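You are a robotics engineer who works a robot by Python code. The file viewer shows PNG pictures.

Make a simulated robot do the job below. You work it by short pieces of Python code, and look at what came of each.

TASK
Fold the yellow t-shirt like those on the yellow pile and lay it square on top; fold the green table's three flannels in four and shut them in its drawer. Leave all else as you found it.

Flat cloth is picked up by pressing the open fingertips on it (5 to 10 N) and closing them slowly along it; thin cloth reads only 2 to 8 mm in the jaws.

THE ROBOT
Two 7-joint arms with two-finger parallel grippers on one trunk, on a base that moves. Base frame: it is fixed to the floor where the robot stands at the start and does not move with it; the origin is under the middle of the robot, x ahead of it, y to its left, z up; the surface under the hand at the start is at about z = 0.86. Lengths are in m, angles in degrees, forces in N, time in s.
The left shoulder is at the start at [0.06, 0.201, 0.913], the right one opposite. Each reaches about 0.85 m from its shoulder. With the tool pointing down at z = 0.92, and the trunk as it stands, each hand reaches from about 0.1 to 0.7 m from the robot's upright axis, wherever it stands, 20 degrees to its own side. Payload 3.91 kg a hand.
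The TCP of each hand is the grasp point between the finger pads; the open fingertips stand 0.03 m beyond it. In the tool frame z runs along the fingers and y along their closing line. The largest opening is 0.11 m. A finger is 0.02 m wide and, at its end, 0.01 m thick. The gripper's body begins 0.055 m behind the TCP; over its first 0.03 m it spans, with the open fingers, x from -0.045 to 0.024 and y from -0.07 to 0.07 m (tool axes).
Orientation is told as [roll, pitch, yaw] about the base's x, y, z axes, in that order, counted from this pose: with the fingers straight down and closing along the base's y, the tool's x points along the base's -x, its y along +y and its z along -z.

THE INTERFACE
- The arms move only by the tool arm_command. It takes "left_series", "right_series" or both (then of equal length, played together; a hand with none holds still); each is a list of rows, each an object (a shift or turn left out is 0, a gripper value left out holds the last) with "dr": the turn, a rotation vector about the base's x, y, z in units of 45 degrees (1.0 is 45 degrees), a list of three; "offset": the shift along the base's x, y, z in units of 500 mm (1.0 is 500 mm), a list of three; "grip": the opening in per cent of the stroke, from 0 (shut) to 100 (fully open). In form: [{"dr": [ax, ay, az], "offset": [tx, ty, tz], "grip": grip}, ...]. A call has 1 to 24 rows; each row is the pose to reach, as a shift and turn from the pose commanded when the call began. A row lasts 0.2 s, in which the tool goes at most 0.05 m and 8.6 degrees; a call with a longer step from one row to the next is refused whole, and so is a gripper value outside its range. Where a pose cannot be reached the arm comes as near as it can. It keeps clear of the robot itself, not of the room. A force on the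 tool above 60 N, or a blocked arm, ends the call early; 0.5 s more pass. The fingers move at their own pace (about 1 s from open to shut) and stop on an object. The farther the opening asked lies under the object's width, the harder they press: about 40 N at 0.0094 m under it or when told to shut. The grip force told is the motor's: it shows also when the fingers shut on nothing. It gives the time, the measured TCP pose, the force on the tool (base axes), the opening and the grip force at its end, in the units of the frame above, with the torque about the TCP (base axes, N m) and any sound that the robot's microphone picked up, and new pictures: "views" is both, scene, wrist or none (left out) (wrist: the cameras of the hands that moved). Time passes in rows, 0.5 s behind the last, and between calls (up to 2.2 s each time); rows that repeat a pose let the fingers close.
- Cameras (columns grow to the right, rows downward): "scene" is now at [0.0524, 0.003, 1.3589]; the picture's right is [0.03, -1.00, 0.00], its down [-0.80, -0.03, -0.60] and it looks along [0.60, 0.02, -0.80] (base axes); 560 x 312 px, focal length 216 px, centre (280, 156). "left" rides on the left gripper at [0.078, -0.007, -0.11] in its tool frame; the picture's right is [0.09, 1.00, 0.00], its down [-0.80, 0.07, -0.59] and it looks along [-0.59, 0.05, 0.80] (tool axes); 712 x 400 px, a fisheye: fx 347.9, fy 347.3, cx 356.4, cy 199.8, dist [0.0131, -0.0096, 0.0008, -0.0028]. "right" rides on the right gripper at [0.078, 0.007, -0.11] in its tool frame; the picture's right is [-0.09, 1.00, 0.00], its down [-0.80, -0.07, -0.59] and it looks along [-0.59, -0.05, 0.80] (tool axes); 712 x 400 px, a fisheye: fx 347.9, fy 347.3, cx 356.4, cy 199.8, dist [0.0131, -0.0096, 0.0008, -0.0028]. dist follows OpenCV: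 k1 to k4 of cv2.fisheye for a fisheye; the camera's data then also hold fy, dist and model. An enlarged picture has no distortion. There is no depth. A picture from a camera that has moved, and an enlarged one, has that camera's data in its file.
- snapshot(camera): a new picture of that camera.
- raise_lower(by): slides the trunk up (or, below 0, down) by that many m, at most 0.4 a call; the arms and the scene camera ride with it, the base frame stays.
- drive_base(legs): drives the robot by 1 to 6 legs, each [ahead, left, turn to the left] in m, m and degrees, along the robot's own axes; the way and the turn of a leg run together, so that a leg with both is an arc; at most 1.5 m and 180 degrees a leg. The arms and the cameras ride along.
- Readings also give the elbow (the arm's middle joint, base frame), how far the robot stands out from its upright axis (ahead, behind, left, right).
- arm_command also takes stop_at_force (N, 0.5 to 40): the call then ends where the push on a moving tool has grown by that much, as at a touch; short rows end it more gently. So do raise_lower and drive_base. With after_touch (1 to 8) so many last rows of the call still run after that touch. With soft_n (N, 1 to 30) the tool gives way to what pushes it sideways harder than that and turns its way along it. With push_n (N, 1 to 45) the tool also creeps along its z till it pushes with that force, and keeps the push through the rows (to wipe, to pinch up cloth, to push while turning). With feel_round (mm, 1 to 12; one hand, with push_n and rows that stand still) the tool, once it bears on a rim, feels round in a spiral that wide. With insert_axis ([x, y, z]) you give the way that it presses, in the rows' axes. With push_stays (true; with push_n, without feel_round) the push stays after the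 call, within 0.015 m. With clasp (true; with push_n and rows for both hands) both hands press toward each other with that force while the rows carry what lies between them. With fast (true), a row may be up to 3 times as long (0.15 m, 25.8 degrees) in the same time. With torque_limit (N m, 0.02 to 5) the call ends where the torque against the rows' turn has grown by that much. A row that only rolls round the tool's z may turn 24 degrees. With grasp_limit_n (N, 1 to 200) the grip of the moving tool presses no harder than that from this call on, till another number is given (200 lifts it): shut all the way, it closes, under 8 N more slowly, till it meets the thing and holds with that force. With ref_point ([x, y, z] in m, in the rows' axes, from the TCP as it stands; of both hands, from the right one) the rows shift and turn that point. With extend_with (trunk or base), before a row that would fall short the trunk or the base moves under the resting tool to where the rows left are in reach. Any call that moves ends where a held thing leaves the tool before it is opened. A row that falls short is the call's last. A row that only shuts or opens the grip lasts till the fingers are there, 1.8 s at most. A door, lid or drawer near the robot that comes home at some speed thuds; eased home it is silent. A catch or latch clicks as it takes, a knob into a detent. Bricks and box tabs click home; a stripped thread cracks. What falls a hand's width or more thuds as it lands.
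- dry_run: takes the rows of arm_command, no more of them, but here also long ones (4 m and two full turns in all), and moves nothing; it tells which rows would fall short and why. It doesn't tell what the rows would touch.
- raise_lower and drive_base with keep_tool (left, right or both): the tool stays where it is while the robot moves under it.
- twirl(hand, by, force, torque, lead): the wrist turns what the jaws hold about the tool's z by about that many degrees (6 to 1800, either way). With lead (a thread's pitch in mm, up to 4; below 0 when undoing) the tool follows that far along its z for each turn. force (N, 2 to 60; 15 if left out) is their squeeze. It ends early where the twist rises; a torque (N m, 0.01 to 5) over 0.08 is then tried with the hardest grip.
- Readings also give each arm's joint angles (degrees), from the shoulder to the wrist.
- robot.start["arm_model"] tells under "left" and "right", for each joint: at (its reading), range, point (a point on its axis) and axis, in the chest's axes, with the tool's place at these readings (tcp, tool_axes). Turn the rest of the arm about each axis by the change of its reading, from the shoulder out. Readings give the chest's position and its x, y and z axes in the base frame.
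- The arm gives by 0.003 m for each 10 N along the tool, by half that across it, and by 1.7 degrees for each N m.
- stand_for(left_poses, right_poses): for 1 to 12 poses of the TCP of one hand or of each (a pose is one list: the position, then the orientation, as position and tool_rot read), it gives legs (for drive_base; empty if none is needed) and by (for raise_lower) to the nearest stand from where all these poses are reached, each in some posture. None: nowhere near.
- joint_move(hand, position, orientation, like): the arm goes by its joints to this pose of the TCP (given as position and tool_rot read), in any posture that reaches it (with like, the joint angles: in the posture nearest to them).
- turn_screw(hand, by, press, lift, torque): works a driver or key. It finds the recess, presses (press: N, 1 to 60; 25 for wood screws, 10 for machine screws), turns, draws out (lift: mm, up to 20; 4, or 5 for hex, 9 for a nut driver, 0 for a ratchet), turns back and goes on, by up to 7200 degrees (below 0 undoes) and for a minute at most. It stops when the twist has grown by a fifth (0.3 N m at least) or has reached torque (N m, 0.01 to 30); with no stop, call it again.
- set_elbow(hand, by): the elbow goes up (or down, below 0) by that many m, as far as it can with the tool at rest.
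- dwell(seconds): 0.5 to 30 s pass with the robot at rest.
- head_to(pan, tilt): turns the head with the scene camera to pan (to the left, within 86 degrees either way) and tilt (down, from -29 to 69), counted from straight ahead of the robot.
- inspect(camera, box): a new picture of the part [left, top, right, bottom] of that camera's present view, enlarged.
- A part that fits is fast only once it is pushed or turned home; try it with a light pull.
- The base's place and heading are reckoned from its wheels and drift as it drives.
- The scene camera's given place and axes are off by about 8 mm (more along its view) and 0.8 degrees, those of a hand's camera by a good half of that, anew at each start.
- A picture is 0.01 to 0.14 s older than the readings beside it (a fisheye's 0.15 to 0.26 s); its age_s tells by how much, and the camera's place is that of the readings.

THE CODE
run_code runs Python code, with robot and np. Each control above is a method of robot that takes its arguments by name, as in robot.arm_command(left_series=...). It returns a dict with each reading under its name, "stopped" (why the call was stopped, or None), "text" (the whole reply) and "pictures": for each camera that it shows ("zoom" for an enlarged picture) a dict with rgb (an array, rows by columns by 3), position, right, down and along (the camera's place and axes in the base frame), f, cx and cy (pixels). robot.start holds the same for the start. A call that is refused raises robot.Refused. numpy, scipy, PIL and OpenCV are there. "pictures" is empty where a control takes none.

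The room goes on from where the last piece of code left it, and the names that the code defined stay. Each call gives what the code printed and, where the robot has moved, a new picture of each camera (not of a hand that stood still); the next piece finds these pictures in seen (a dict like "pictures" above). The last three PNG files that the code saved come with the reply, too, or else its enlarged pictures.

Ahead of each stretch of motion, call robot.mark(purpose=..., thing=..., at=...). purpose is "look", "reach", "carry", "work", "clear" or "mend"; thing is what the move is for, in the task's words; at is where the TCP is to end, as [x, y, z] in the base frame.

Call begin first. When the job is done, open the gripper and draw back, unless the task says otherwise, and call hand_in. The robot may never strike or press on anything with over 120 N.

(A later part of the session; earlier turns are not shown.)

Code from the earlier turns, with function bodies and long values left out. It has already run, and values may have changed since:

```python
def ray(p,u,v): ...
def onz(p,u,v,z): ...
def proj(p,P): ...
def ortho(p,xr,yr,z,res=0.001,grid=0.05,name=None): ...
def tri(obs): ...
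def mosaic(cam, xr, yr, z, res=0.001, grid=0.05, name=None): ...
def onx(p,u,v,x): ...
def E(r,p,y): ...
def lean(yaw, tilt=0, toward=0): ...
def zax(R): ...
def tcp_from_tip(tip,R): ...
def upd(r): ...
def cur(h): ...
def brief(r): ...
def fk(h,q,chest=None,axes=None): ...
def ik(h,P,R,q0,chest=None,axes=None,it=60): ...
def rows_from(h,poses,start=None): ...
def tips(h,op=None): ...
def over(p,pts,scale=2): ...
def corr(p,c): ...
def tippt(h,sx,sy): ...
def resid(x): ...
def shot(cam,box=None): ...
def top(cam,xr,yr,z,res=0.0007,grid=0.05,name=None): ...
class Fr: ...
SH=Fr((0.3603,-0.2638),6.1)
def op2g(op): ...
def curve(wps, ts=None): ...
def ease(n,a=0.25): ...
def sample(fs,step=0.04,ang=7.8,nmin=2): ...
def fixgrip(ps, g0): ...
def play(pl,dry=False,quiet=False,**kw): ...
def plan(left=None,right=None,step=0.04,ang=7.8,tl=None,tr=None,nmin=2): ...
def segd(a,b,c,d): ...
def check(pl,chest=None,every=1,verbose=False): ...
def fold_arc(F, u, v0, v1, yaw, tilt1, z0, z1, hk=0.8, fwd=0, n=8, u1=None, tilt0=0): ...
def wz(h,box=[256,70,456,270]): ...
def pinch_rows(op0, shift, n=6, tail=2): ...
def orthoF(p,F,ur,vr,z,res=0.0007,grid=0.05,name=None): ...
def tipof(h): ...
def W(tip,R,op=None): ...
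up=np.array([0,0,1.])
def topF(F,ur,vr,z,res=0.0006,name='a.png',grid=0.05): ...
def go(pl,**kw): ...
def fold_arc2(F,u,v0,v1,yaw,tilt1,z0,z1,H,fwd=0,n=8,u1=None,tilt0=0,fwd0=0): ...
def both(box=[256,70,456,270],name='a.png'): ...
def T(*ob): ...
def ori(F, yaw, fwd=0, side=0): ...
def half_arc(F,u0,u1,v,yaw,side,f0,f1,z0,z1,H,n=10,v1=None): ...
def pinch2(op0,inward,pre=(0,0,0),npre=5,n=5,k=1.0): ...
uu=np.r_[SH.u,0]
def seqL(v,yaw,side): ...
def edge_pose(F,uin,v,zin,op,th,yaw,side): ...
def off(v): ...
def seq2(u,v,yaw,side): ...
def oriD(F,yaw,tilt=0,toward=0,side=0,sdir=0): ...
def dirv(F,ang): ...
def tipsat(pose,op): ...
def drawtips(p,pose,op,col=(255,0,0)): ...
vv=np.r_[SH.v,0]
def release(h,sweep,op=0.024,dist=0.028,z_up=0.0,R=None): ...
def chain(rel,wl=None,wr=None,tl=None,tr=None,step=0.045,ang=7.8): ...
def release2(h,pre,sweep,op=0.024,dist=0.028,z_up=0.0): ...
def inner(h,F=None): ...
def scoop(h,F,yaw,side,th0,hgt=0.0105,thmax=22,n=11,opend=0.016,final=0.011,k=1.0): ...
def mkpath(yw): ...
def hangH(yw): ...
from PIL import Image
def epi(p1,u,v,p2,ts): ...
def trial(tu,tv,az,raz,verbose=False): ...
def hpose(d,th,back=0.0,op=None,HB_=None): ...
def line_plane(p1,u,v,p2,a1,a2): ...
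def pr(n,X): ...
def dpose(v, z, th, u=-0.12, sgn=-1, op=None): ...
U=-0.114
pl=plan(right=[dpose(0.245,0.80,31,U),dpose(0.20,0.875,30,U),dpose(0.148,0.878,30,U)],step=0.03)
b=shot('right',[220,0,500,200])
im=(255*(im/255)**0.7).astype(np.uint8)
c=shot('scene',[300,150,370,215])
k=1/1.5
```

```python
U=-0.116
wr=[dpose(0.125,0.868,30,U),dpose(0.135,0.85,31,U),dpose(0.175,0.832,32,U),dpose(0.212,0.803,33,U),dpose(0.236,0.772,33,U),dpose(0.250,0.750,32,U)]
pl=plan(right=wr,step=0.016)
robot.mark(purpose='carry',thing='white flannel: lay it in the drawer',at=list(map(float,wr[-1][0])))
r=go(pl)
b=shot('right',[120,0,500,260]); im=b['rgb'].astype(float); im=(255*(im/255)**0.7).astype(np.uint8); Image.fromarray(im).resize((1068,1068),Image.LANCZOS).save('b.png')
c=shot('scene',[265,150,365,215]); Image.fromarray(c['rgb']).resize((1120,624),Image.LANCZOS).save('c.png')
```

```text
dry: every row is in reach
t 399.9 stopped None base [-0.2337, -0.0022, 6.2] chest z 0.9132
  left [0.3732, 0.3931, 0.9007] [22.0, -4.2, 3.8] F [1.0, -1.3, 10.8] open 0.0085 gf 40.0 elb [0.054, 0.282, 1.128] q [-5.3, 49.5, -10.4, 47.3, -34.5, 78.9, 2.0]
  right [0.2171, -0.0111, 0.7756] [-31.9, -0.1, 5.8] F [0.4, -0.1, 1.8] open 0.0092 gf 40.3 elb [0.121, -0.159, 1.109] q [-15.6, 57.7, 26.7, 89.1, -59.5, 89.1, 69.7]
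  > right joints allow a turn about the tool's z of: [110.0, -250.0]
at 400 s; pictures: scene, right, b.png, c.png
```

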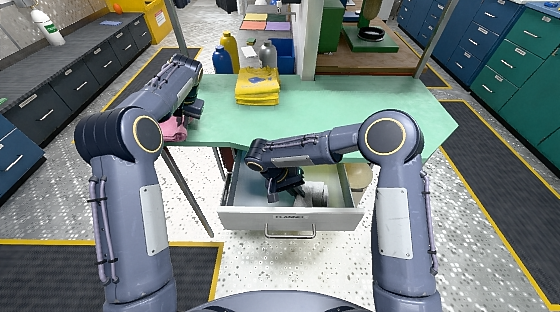

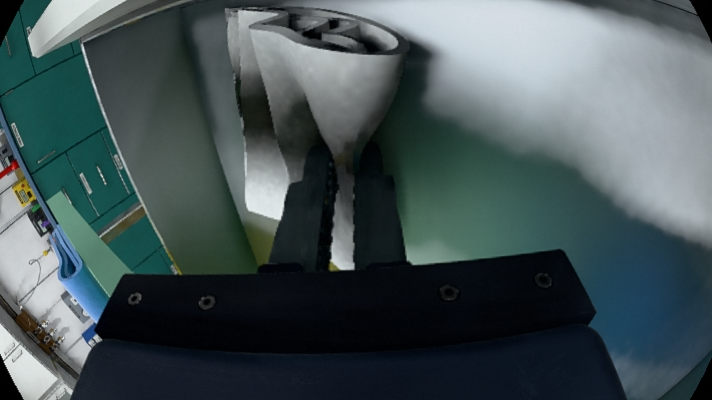

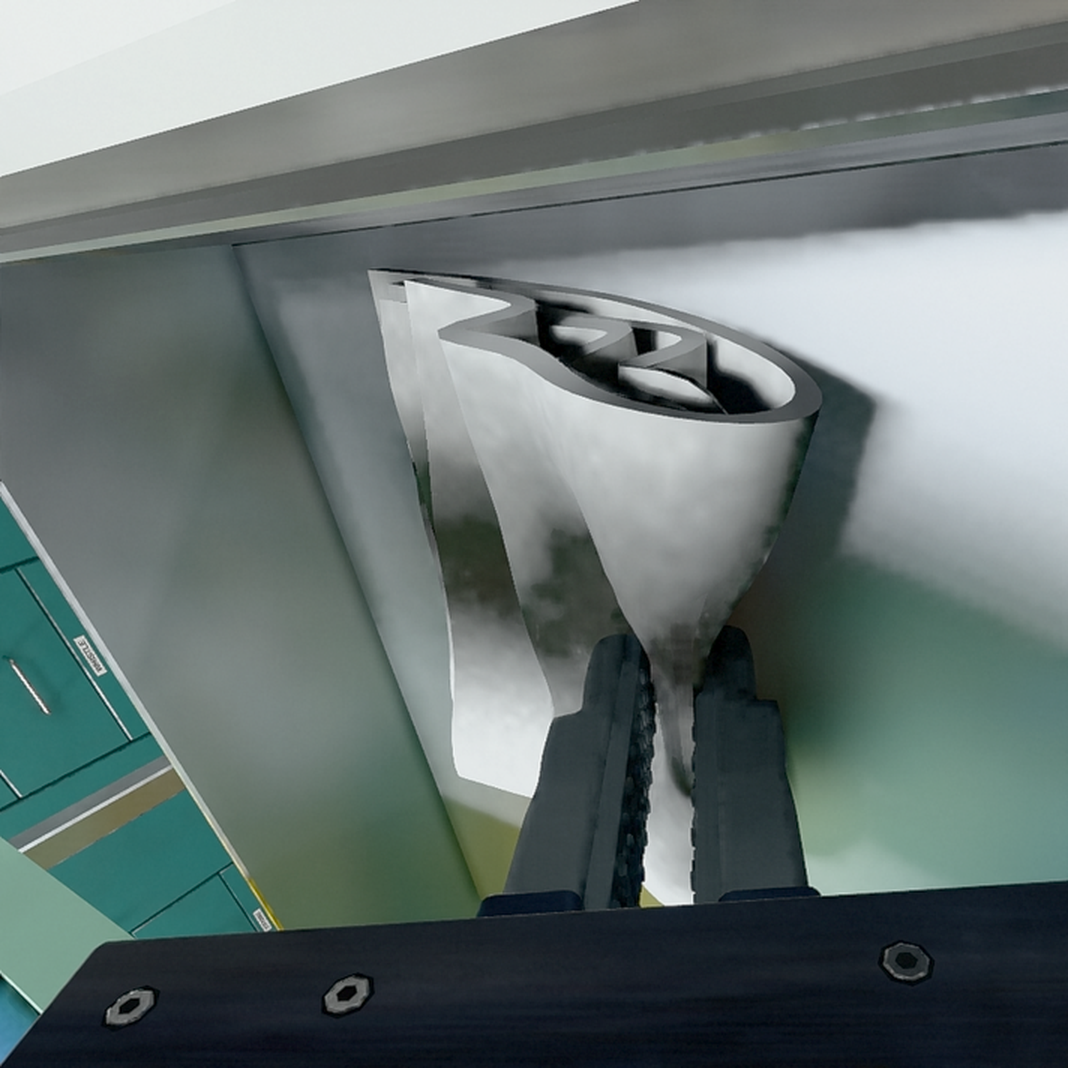

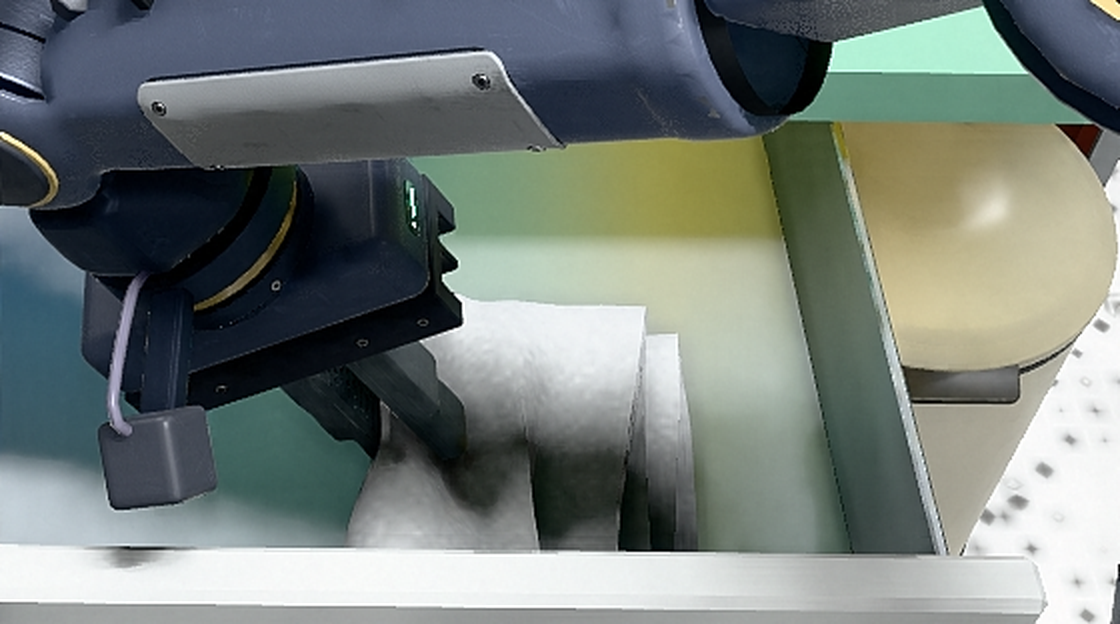

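```python
R_=cur('right')[1]; t0=tipof('right'); t1=t0+vv*0.012
rel={'right':[W(t0+vv*0.006,R_),W(t1,R_),W(t1,R_,0.03),W(t1,R_),W(t1+vv*0.004+up*0.003,R_),W(t1+vv*0.014+up*0.012,R_),W(t1+vv*0.028+up*0.03,R_),W(t1+vv*0.035+up*0.055,R_)]}
pl=chain(rel,None,[dpose(0.28,0.87,20,-0.12)],step=0.03)
robot.mark(purpose='clear',thing='white flannel',at=list(map(float,pl['right'][-1][0])))
r=go(pl)
b=shot('right',[120,0,500,260]); im=b['rgb'].astype(float); im=(255*(im/255)**0.8).astype(np.uint8); Image.fromarray(im).resize((1068,1068),Image.LANCZOS).save('b.png')
c=shot('scene',[265,150,365,215]); Image.fromarray(c['rgb']).resize((1120,624),Image.LANCZOS).save('c.png')
```

```text
dry: every row is in reach
t 403.1 stopped None base [-0.2337, -0.0022, 6.2] chest z 0.9135
  left [0.3732, 0.3931, 0.9007] [22.0, -4.3, 3.8] F [1.3, -1.4, 11.1] open 0.0085 gf 40.0 elb [0.054, 0.282, 1.128] q [-5.3, 49.5, -10.4, 47.3, -34.5, 78.9, 2.0]
  right [0.2099, 0.0119, 0.8987] [-19.8, -0.2, 6.5] F [0.1, -0.3, 0.9] open 0.0303 gf 0.0 elb [0.0781, -0.199, 1.161] q [-15.1, 44.6, 35.1, 84.0, -49.0, 94.5, 60.9]
  > right joints allow a turn about the tool's z of: [120.0, -240.0]
at 403 s; pictures: scene, right, b.png, c.png
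```

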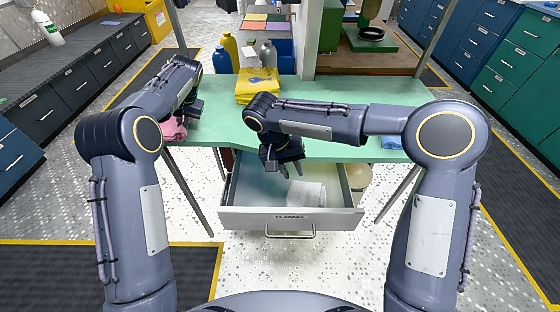

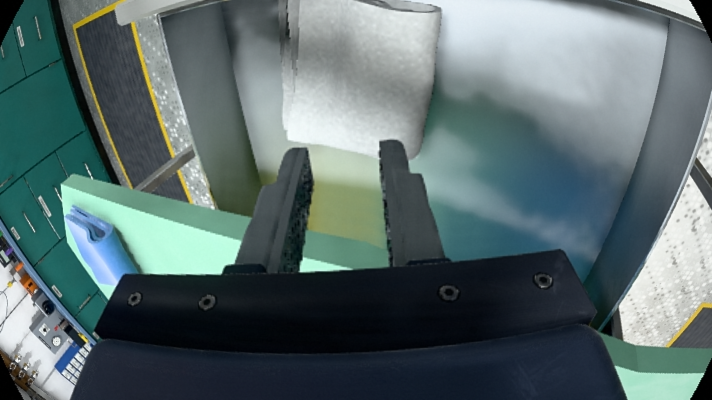

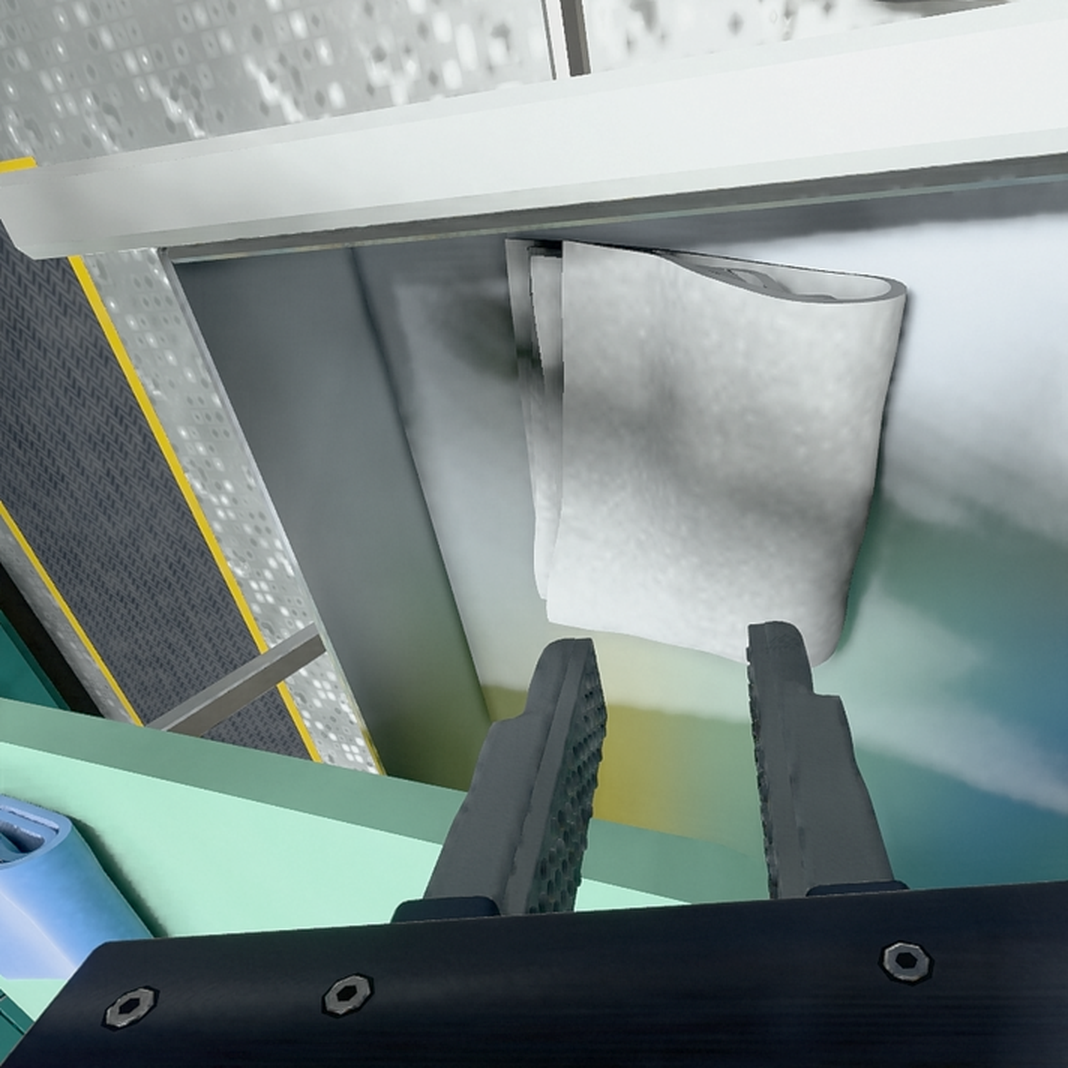

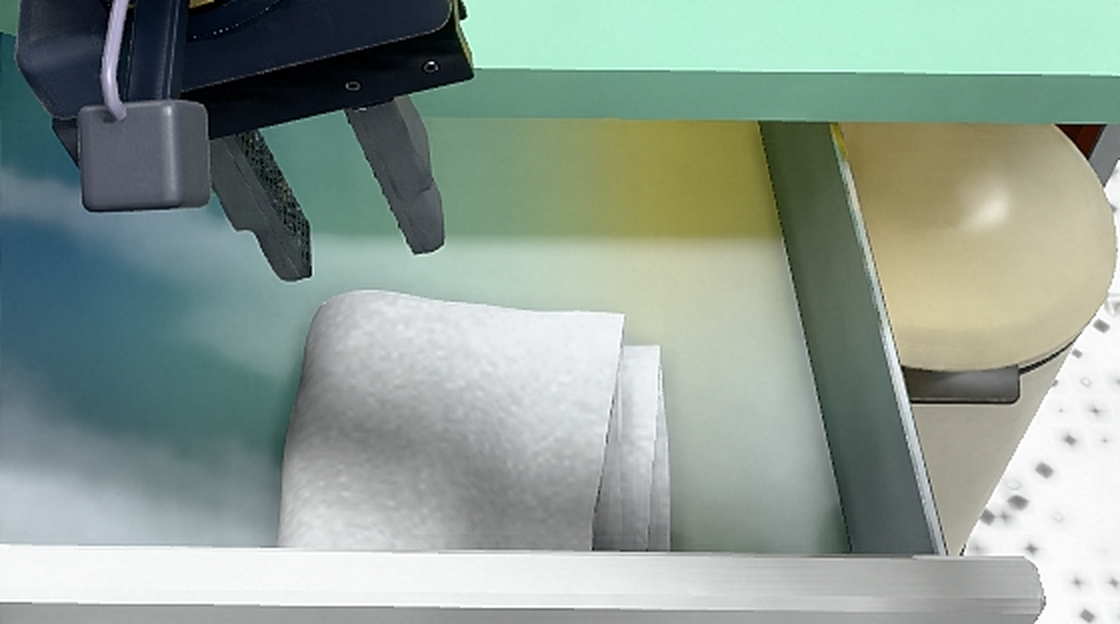

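```python
b=shot('right',[250,0,470,170]); im=b['rgb'].astype(float); im=(255*(im/255)**0.8).astype(np.uint8); Image.fromarray(im).resize((1068,1068),Image.LANCZOS).save('b.png')
q=orthoF(b,SH,(-0.21,-0.02),(0.09,0.35),0.738,res=0.00025,name='a.png')
q=topF(SH,(-0.14,-0.0),(0.09,0.35),0.738,res=0.00025,name='c.png')
```

```text
at 403 s; pictures: b.png, a.png, c.png
```

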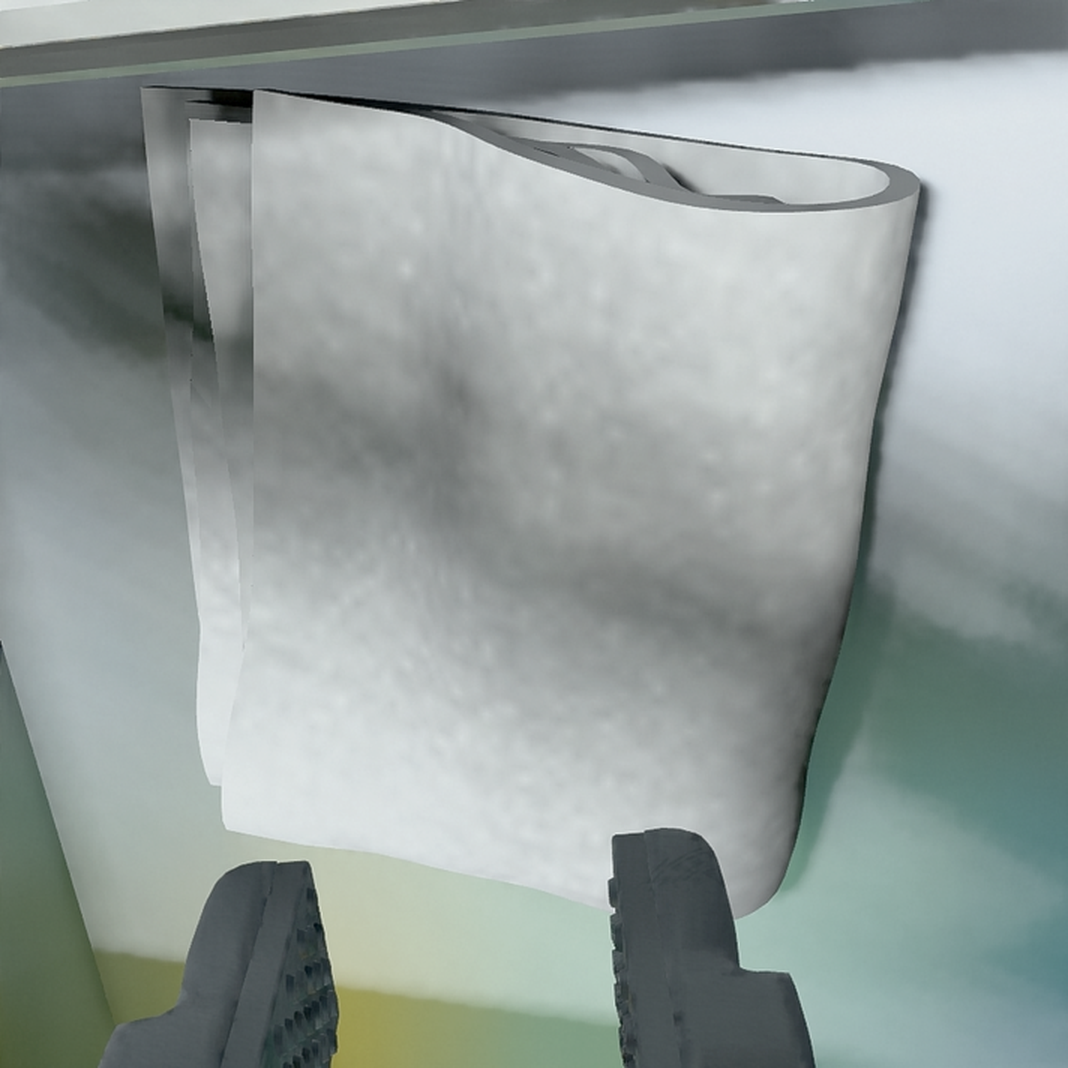

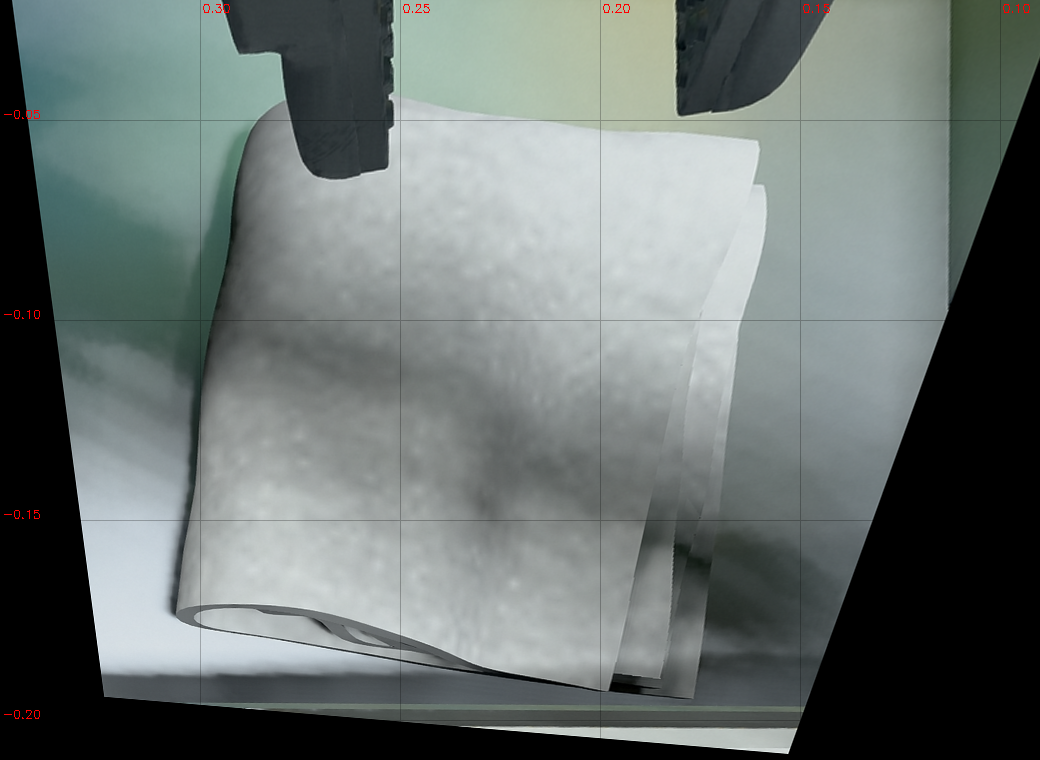

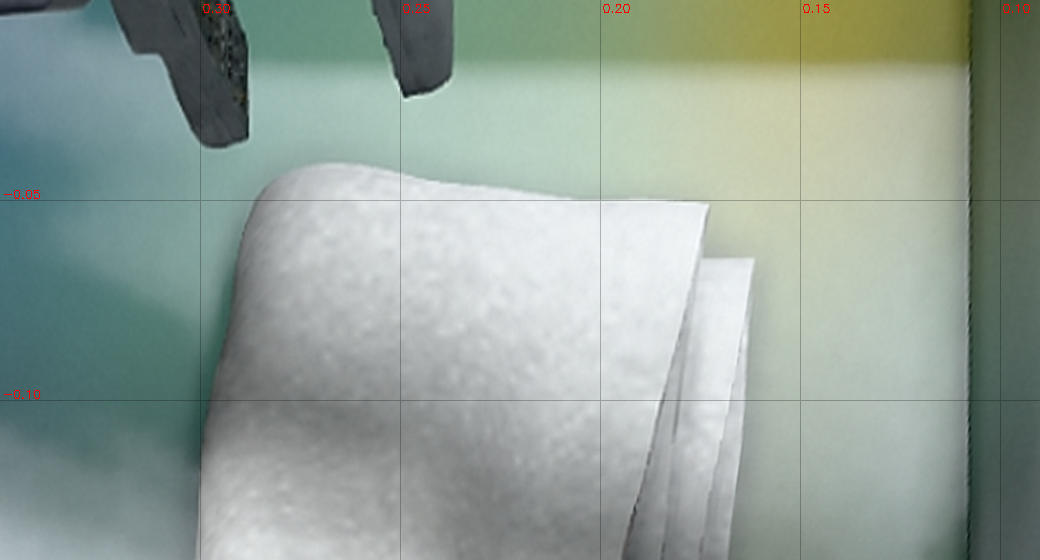

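```python
Rs=ori(SH,-7,0,0)
pl=plan(right=[W(SH(-0.124,0.268,0.785),Rs),W(SH(-0.125,0.266,0.757),Rs),W(SH(-0.123,0.246,0.746),Rs)],step=0.02,tr=[0,0.6,0.8,1])
robot.mark(purpose='work',thing='white flannel: slide it to the side of the drawer',at=list(map(float,SH(-0.119,0.193,0.771))))
r=go(pl,quiet=True); print(r['right_force'],SH.inv(tipof('right')),tipof('right')[2])
rows=[{'offset':off(-0.002*up)}]*4
for s in ease(8): rows.append({'offset':off(-0.002*up+s*(-0.052*vv+0.004*uu)),'dr':[0,0,float(7*s/45)]})
r=brief(robot.arm_command(right_series=rows,push_n=4))
print(SH.inv(tipof('right')),tipof('right')[2])
b=shot('right',[120,0,590,300]); im=b['rgb'].astype(float); im=(255*(im/255)**0.7).astype(np.uint8); Image.fromarray(im).resize((1068,1068),Image.LANCZOS).save('b.png')
c=shot('scene',[265,150,365,215]); Image.fromarray(c['rgb']).resize((1120,624),Image.LANCZOS).save('c.png')
```

```text
dry: every row is in reach
[-0.2, 0.2, 2.2] [-0.1227  0.2453] 0.7458004112325772
t 408.2 stopped None base [-0.2337, -0.0022, 6.2] chest z 0.9129
  left [0.3732, 0.3929, 0.9008] [22.0, -4.2, 3.8] F [1.1, -0.3, 10.1] open 0.0085 gf 40.0 elb [0.054, 0.282, 1.127] q [-5.3, 49.5, -10.4, 47.2, -34.5, 79.0, 2.0]
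  right [0.2209, -0.0839, 0.774] [0.1, 0.5, 5.7] F [0.0, 0.6, 3.8] open 0.0299 gf 0.1 elb [0.075, -0.311, 1.137] q [13.4, 40.6, 36.5, 105.1, -50.1, 60.0, 51.3]
  > right joints allow a turn about the tool's z of: [210.0, -240.0]
[-0.1198  0.1937] 0.7440011879989364
at 408 s; pictures: scene, right, b.png, c.png
```

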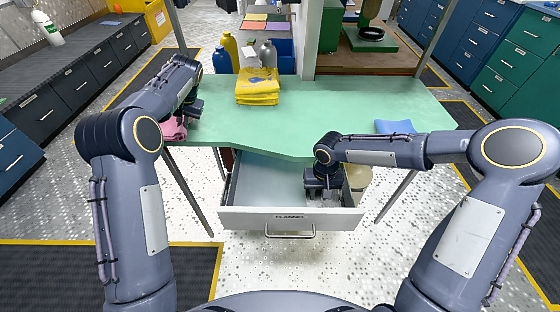

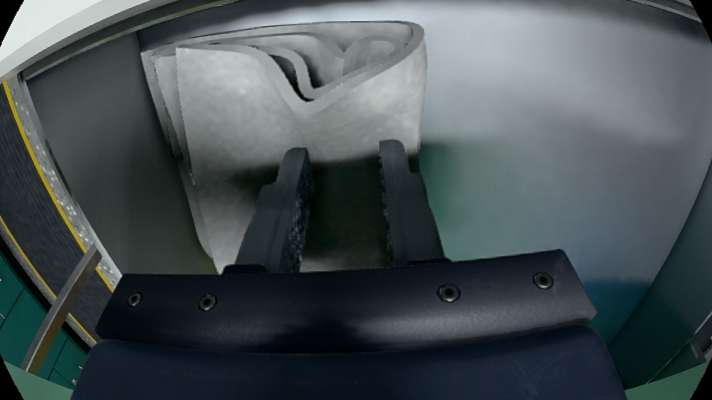

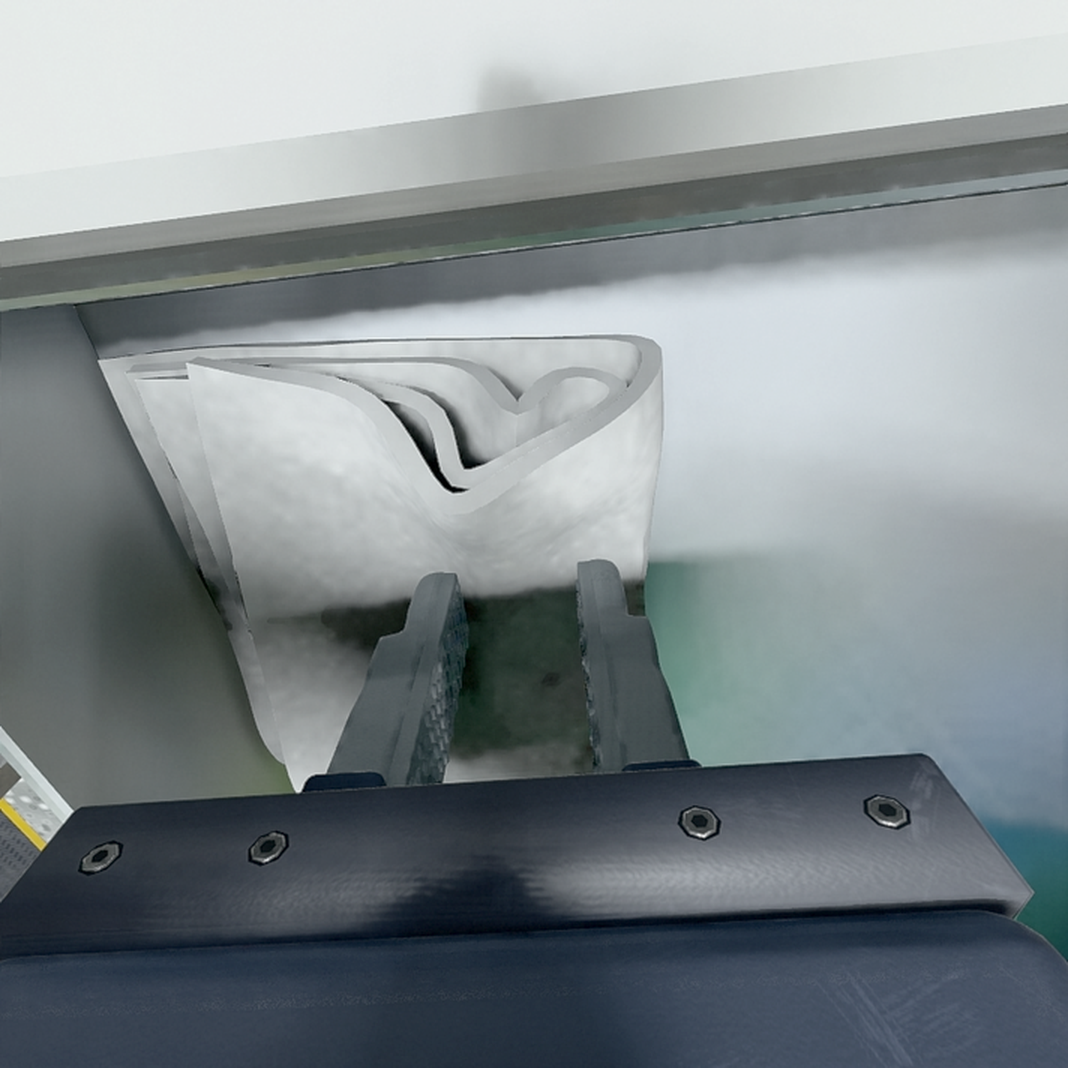

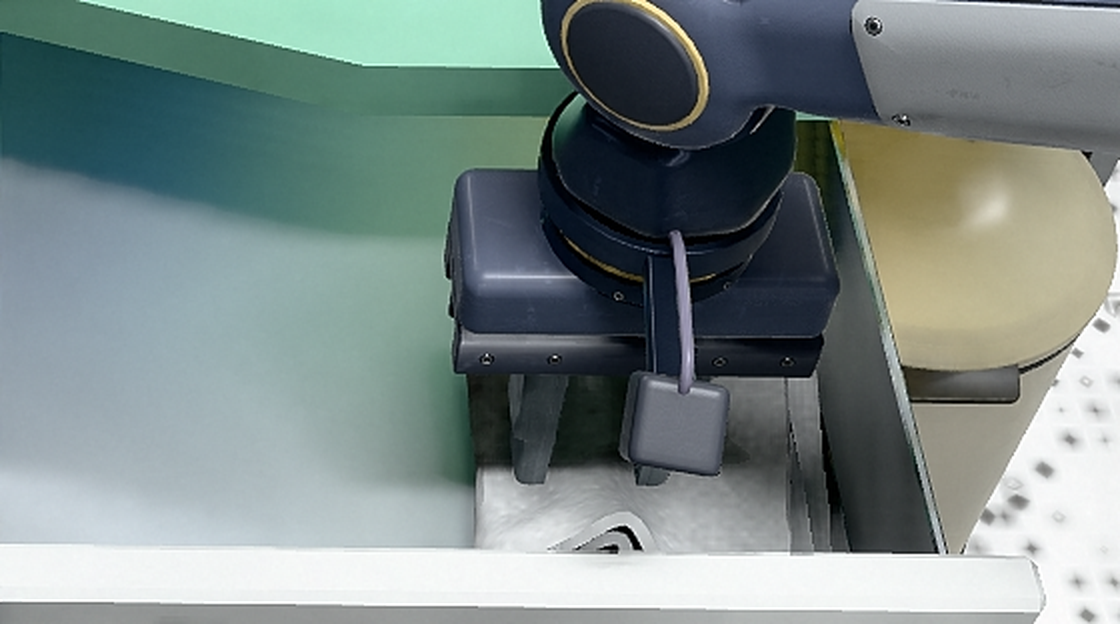

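```python
t0=tipof('right')
pl=plan(right=[W(t0+up*0.03,ori(SH,0,0,0)),W(SH(-0.125,0.19,0.90),ori(SH,0,0,-4),0.054)],step=0.035)
robot.mark(purpose='clear',thing='white flannel',at=list(map(float,pl['right'][-1][0])))
r=go(pl)
b=shot('right',[230,0,500,170]); im=b['rgb'].astype(float); im=(255*(im/255)**0.8).astype(np.uint8); Image.fromarray(im).resize((1068,1068),Image.LANCZOS).save('b.png')
q=orthoF(b,SH,(-0.21,-0.02),(0.08,0.30),0.74,res=0.00025,name='a.png')
```

```text
dry: every row is in reach
t 409.8 stopped None base [-0.2337, -0.0022, 6.2] chest z 0.9141
  left [0.3732, 0.3929, 0.9007] [22.0, -4.2, 3.8] F [0.9, -0.6, 10.2] open 0.0085 gf 40.2 elb [0.054, 0.282, 1.128] q [-5.2, 49.6, -10.4, 47.3, -34.5, 78.8, 2.0]
  right [0.2161, -0.0862, 0.929] [-4.0, -0.4, 6.2] F [-0.2, -0.5, 0.7] open 0.0517 gf 0.0 elb [0.013, -0.307, 1.188] q [8.9, 27.3, 43.4, 94.1, -38.9, 82.5, 44.2]
  > right joints allow a turn about the tool's z of: [140.0, -230.0]
at 410 s; pictures: scene, right, b.png, a.png
```

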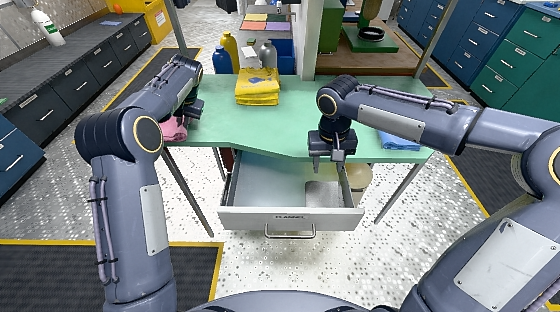

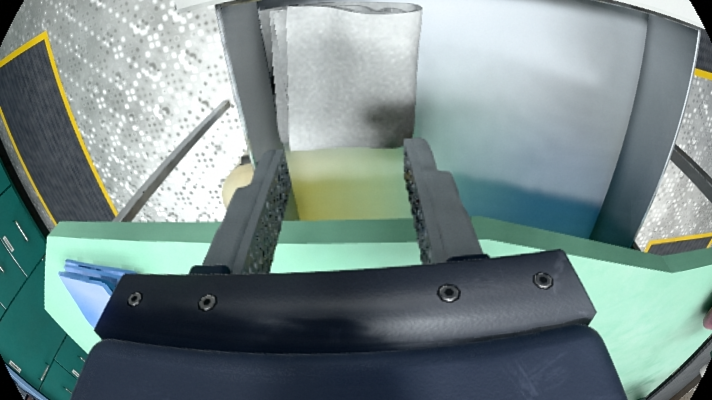

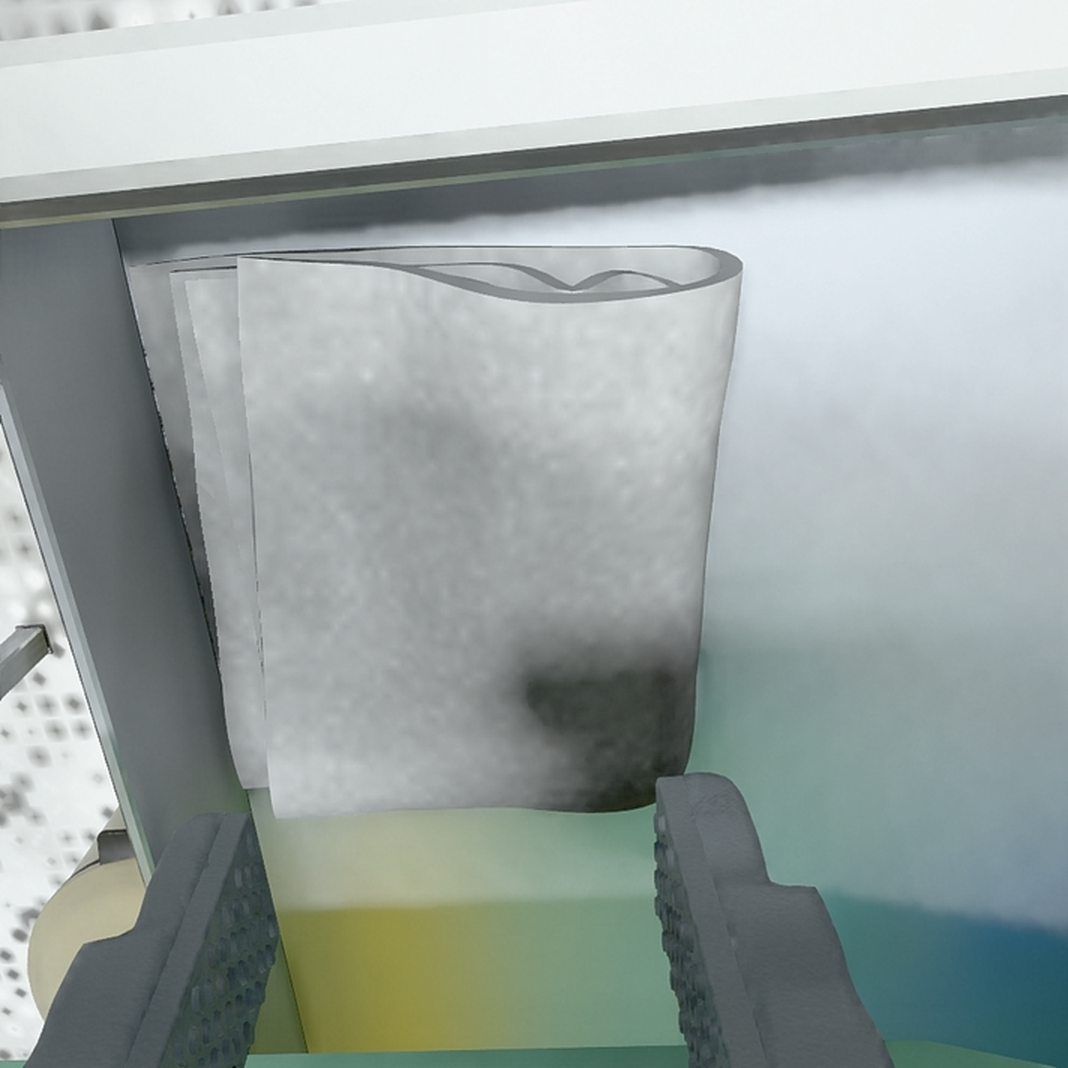

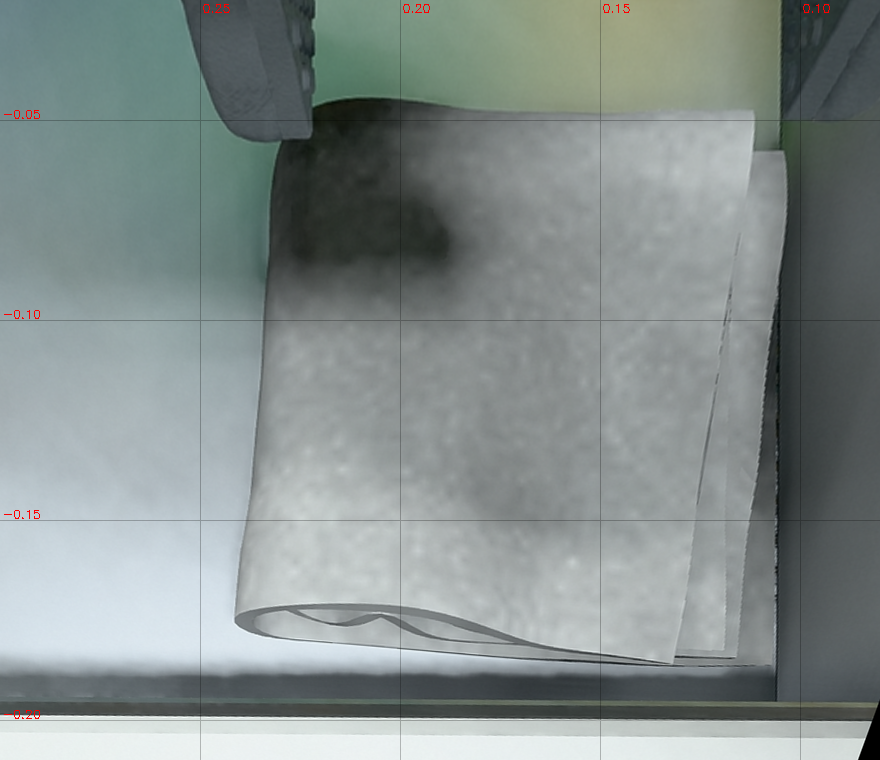

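```python
U=-0.116
wl=[W(SH(0.072,0.668,0.925),ori(SH,-2,3,20)),W(SH(0.02,0.63,0.99),ori(SH,-1,1,14)),dpose(0.49,0.985,10,-0.095,1),dpose(0.435,0.945,8,U,1),dpose(0.432,0.885,8,U,1)]
FB=Fr(SH(0.064,-0.018,0),SH.yaw-92)
gb=edge_pose(FB,0.045,0,0.902,0.056,11,90,4)
wr=[W(SH(-0.06,0.09,0.935),ori(SH,-1,2,-8),0.056),(gb[0]+up*0.022-uu*0.015,gb[1],gb[2]),gb]
pl=plan(left=wl,right=wr,step=0.03,tr=[0,0.4,0.88,1])
check(pl)
robot.mark(purpose='carry',thing='pink flannel',at=list(map(float,dpose(0.33,0.75,22,U,1)[0])))
r=go(pl)
b=shot('left',[212,0,492,200]); im=b['rgb'].astype(float); im=(255*(im/255)**0.7).astype(np.uint8); Image.fromarray(im).resize((1068,1068),Image.LANCZOS).save('b.png')
c=shot('scene',[205,150,275,215]); Image.fromarray(c['rgb']).resize((1120,624),Image.LANCZOS).save('c.png')
q=orthoF(shot('right'),FB,(-0.05,0.17),(-0.1,0.1),0.873,res=0.0004,name='a.png')
```

```text
n 23 L err/top/ext [0.0002 1.2183 0.6141] R [0.0001 1.16   0.6006] arm gap 0.371923005154494
dry: every row is in reach
t 415.6 stopped None base [-0.2337, -0.0022, 6.2] chest z 0.9136
  left [0.1986, 0.1502, 0.909] [8.3, 0.6, 5.8] F [-0.2, -0.1, 0.0] open 0.0082 gf 40.1 elb [-0.062, 0.251, 1.221] q [-27.8, 27.4, -3.2, 92.4, -24.8, 74.8, 34.2]
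  right [0.4246, -0.2869, 0.9263] [-11.0, -3.7, 5.0] F [0.2, -0.4, 0.7] open 0.0558 gf 0.1 elb [0.101, -0.314, 1.105] q [15.8, 47.5, 33.4, 45.4, -55.4, 91.9, 7.0]
  > left joints allow a turn about the tool's z of: [220.0, -210.0]
  > right joints allow a turn about the tool's z of: [170.0, -180.0]
at 416 s; pictures: scene, right, left, b.png, c.png, a.png
```

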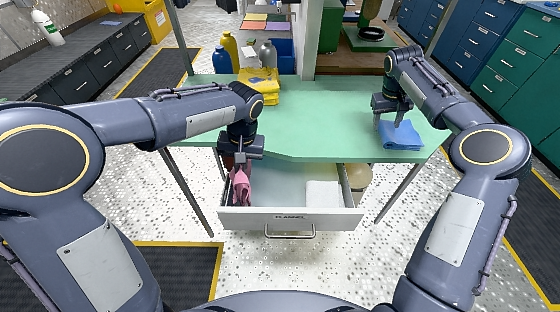

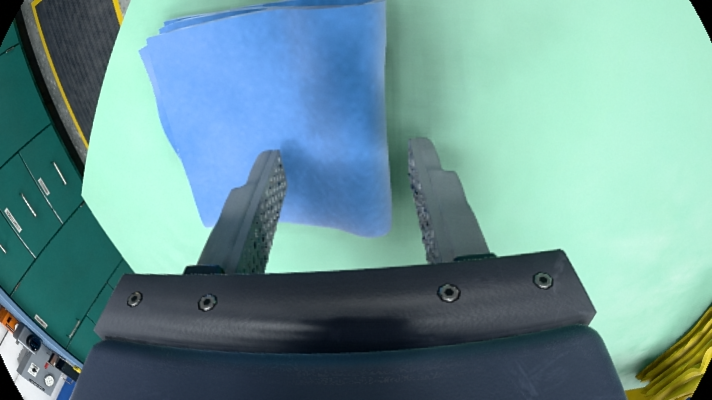

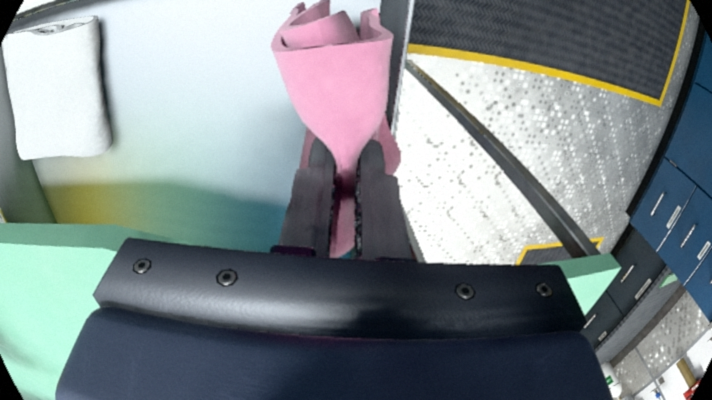

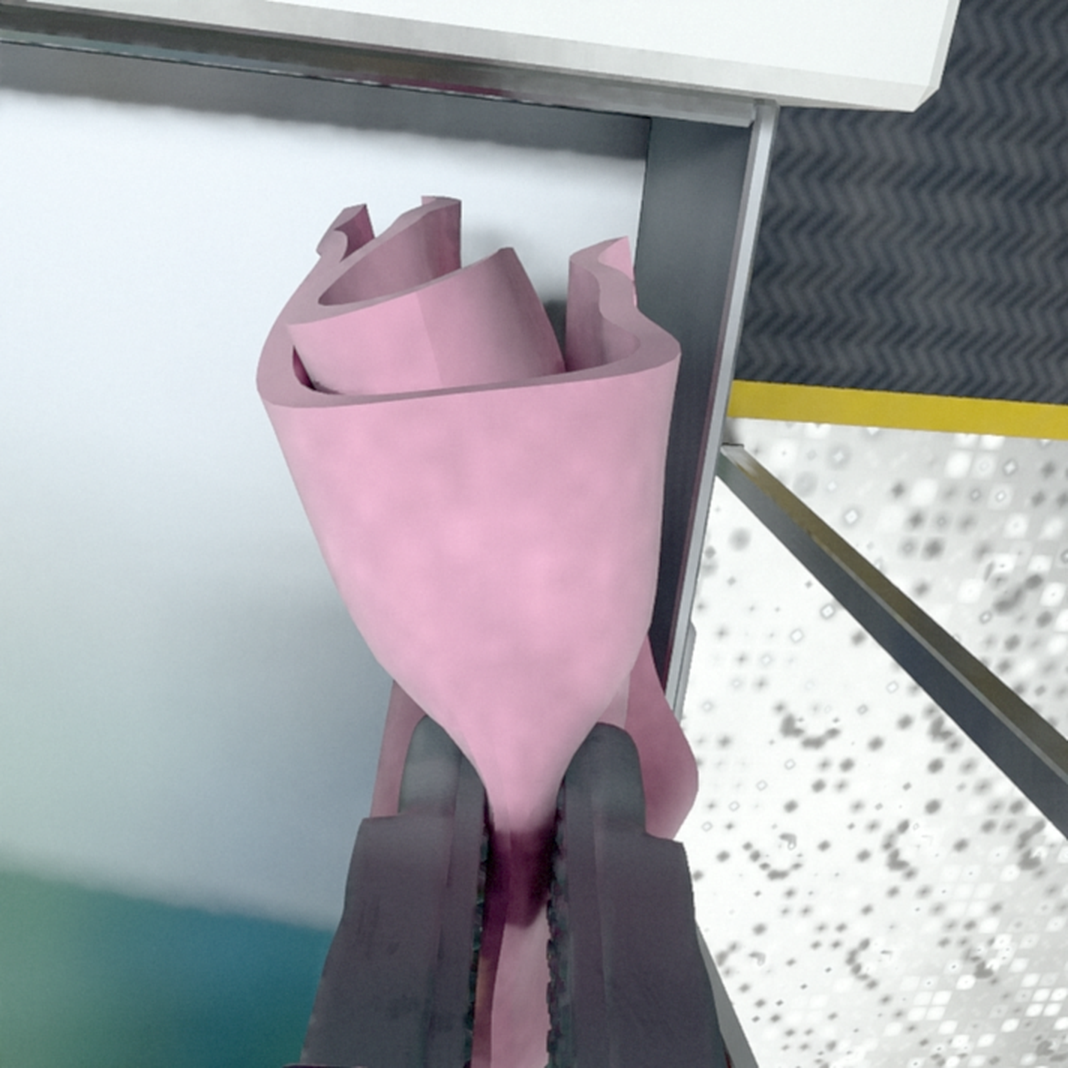

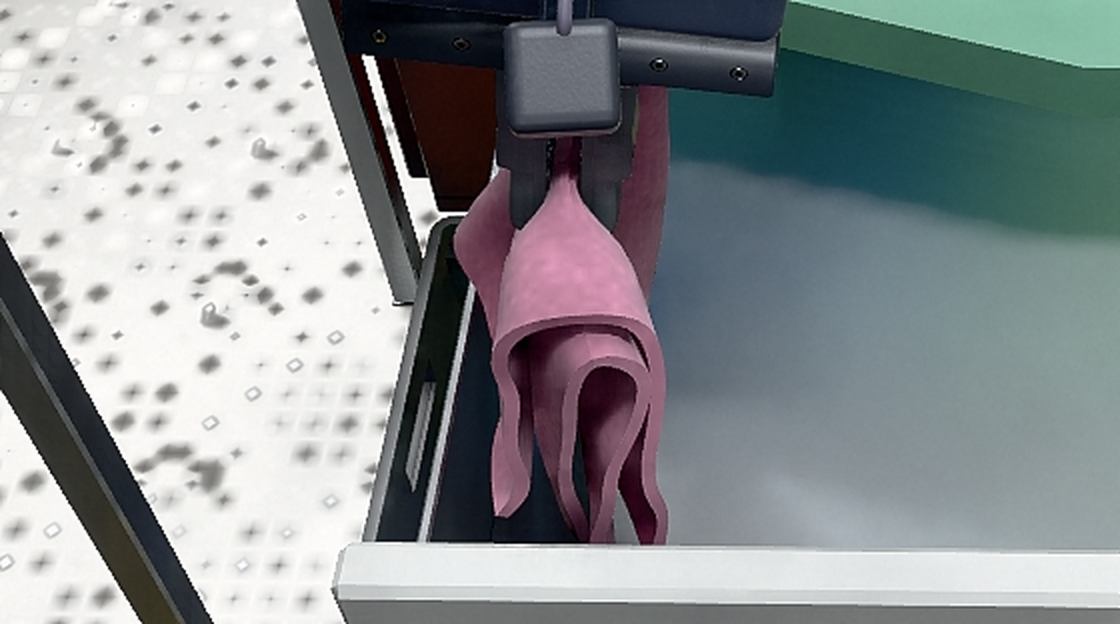

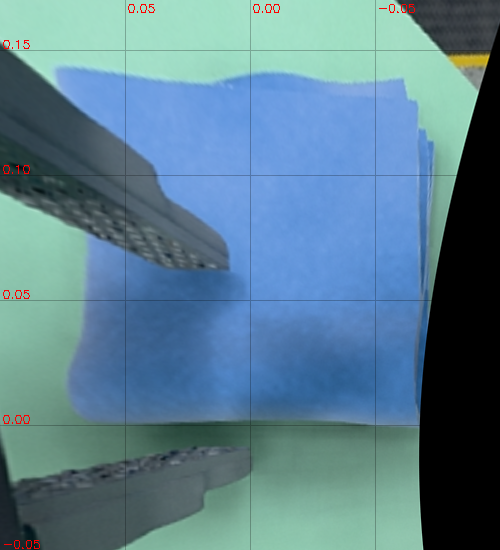

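```python
k=1/1.5
T((c,499/2,514/2),(b,627*k,238*k))
print('low page bend',end=' ');T((c,665/2,515/2),(b,322*k,248*k))
for z in(0.745,0.76,0.775,0.79):
    print(z,[(SH.inv(X).round(3).tolist(),(proj(c,X)*2).round().tolist()) for X in [onz(b,np.array(x*k),np.array(y*k),z) for x,y in((362,206),(440,198),(505,249))]])
print('left wall', SH.inv(onz(b,np.array(745*k),np.array(130*k),0.803)), SH.inv(onz(b,np.array(645*k),np.array(150*k),0.732)))
print(SH.inv(tipof('left')),tipof('left')[2])
```

```text
[-0.1787  0.4544] 0.8111 [array([-0.5, -0. ]), array([-1.3, -0. ])]
low page bend [-0.1726  0.4056] 0.8007 [array([-0.,  0.]), array([-0.1,  0.1])]
0.745 [([-0.175, 0.413], [659.0, 609.0]), ([-0.178, 0.429], [609.0, 616.0]), ([-0.17, 0.443], [569.0, 593.0])]
0.76 [([-0.176, 0.413], [654.0, 590.0]), ([-0.179, 0.428], [606.0, 597.0]), ([-0.171, 0.441], [568.0, 575.0])]
0.775 [([-0.177, 0.412], [650.0, 570.0]), ([-0.18, 0.427], [604.0, 576.0]), ([-0.172, 0.439], [567.0, 555.0])]
0.79 [([-0.178, 0.412], [645.0, 549.0]), ([-0.181, 0.426], [601.0, 555.0]), ([-0.174, 0.437], [566.0, 535.0])]
left wall [-0.1946  0.4741] [-0.1893  0.4735]
[-0.1171  0.4332] 0.8793158540177366
at 416 s; pictures: none, as the robot has not moved
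```

```python
U=-0.118
wl=[dpose(0.447,0.858,6,U,1),dpose(0.441,0.838,4,U,1),dpose(0.405,0.826,3,U,1),dpose(0.365,0.803,5,U,1),dpose(0.337,0.775,10,U,1),dpose(0.322,0.749,17,U,1)]
pl=plan(left=wl,step=0.016)
robot.mark(purpose='carry',thing='pink flannel: lay it in the drawer',at=list(map(float,wl[-1][0])))
r=go(pl)
b=shot('left',[212,0,592,260]); im=b['rgb'].astype(float); im=(255*(im/255)**0.7).astype(np.uint8); Image.fromarray(im).resize((1068,1068),Image.LANCZOS).save('b.png')
c=shot('scene',[215,150,315,215]); Image.fromarray(c['rgb']).resize((1120,624),Image.LANCZOS).save('c.png')
```

```text
dry: every row is in reach
t 420.0 stopped None base [-0.2337, -0.0022, 6.2] chest z 0.9136
  left [0.2103, 0.0341, 0.7781] [16.8, 0.2, 6.1] F [-0.1, -0.1, 0.1] open 0.0082 gf 39.1 elb [0.022, 0.134, 1.164] q [-39.3, 52.9, -5.7, 87.0, -27.5, 65.6, 52.2]
  right [0.4247, -0.2874, 0.926] [-11.0, -3.7, 5.0] F [0.1, -0.3, 0.9] open 0.0558 gf 0.0 elb [0.101, -0.315, 1.105] q [15.8, 47.5, 33.4, 45.5, -55.4, 91.9, 7.0]
  > left joints allow a turn about the tool's z of: [250.0, -180.0]
at 420 s; pictures: scene, left, b.png, c.png
```

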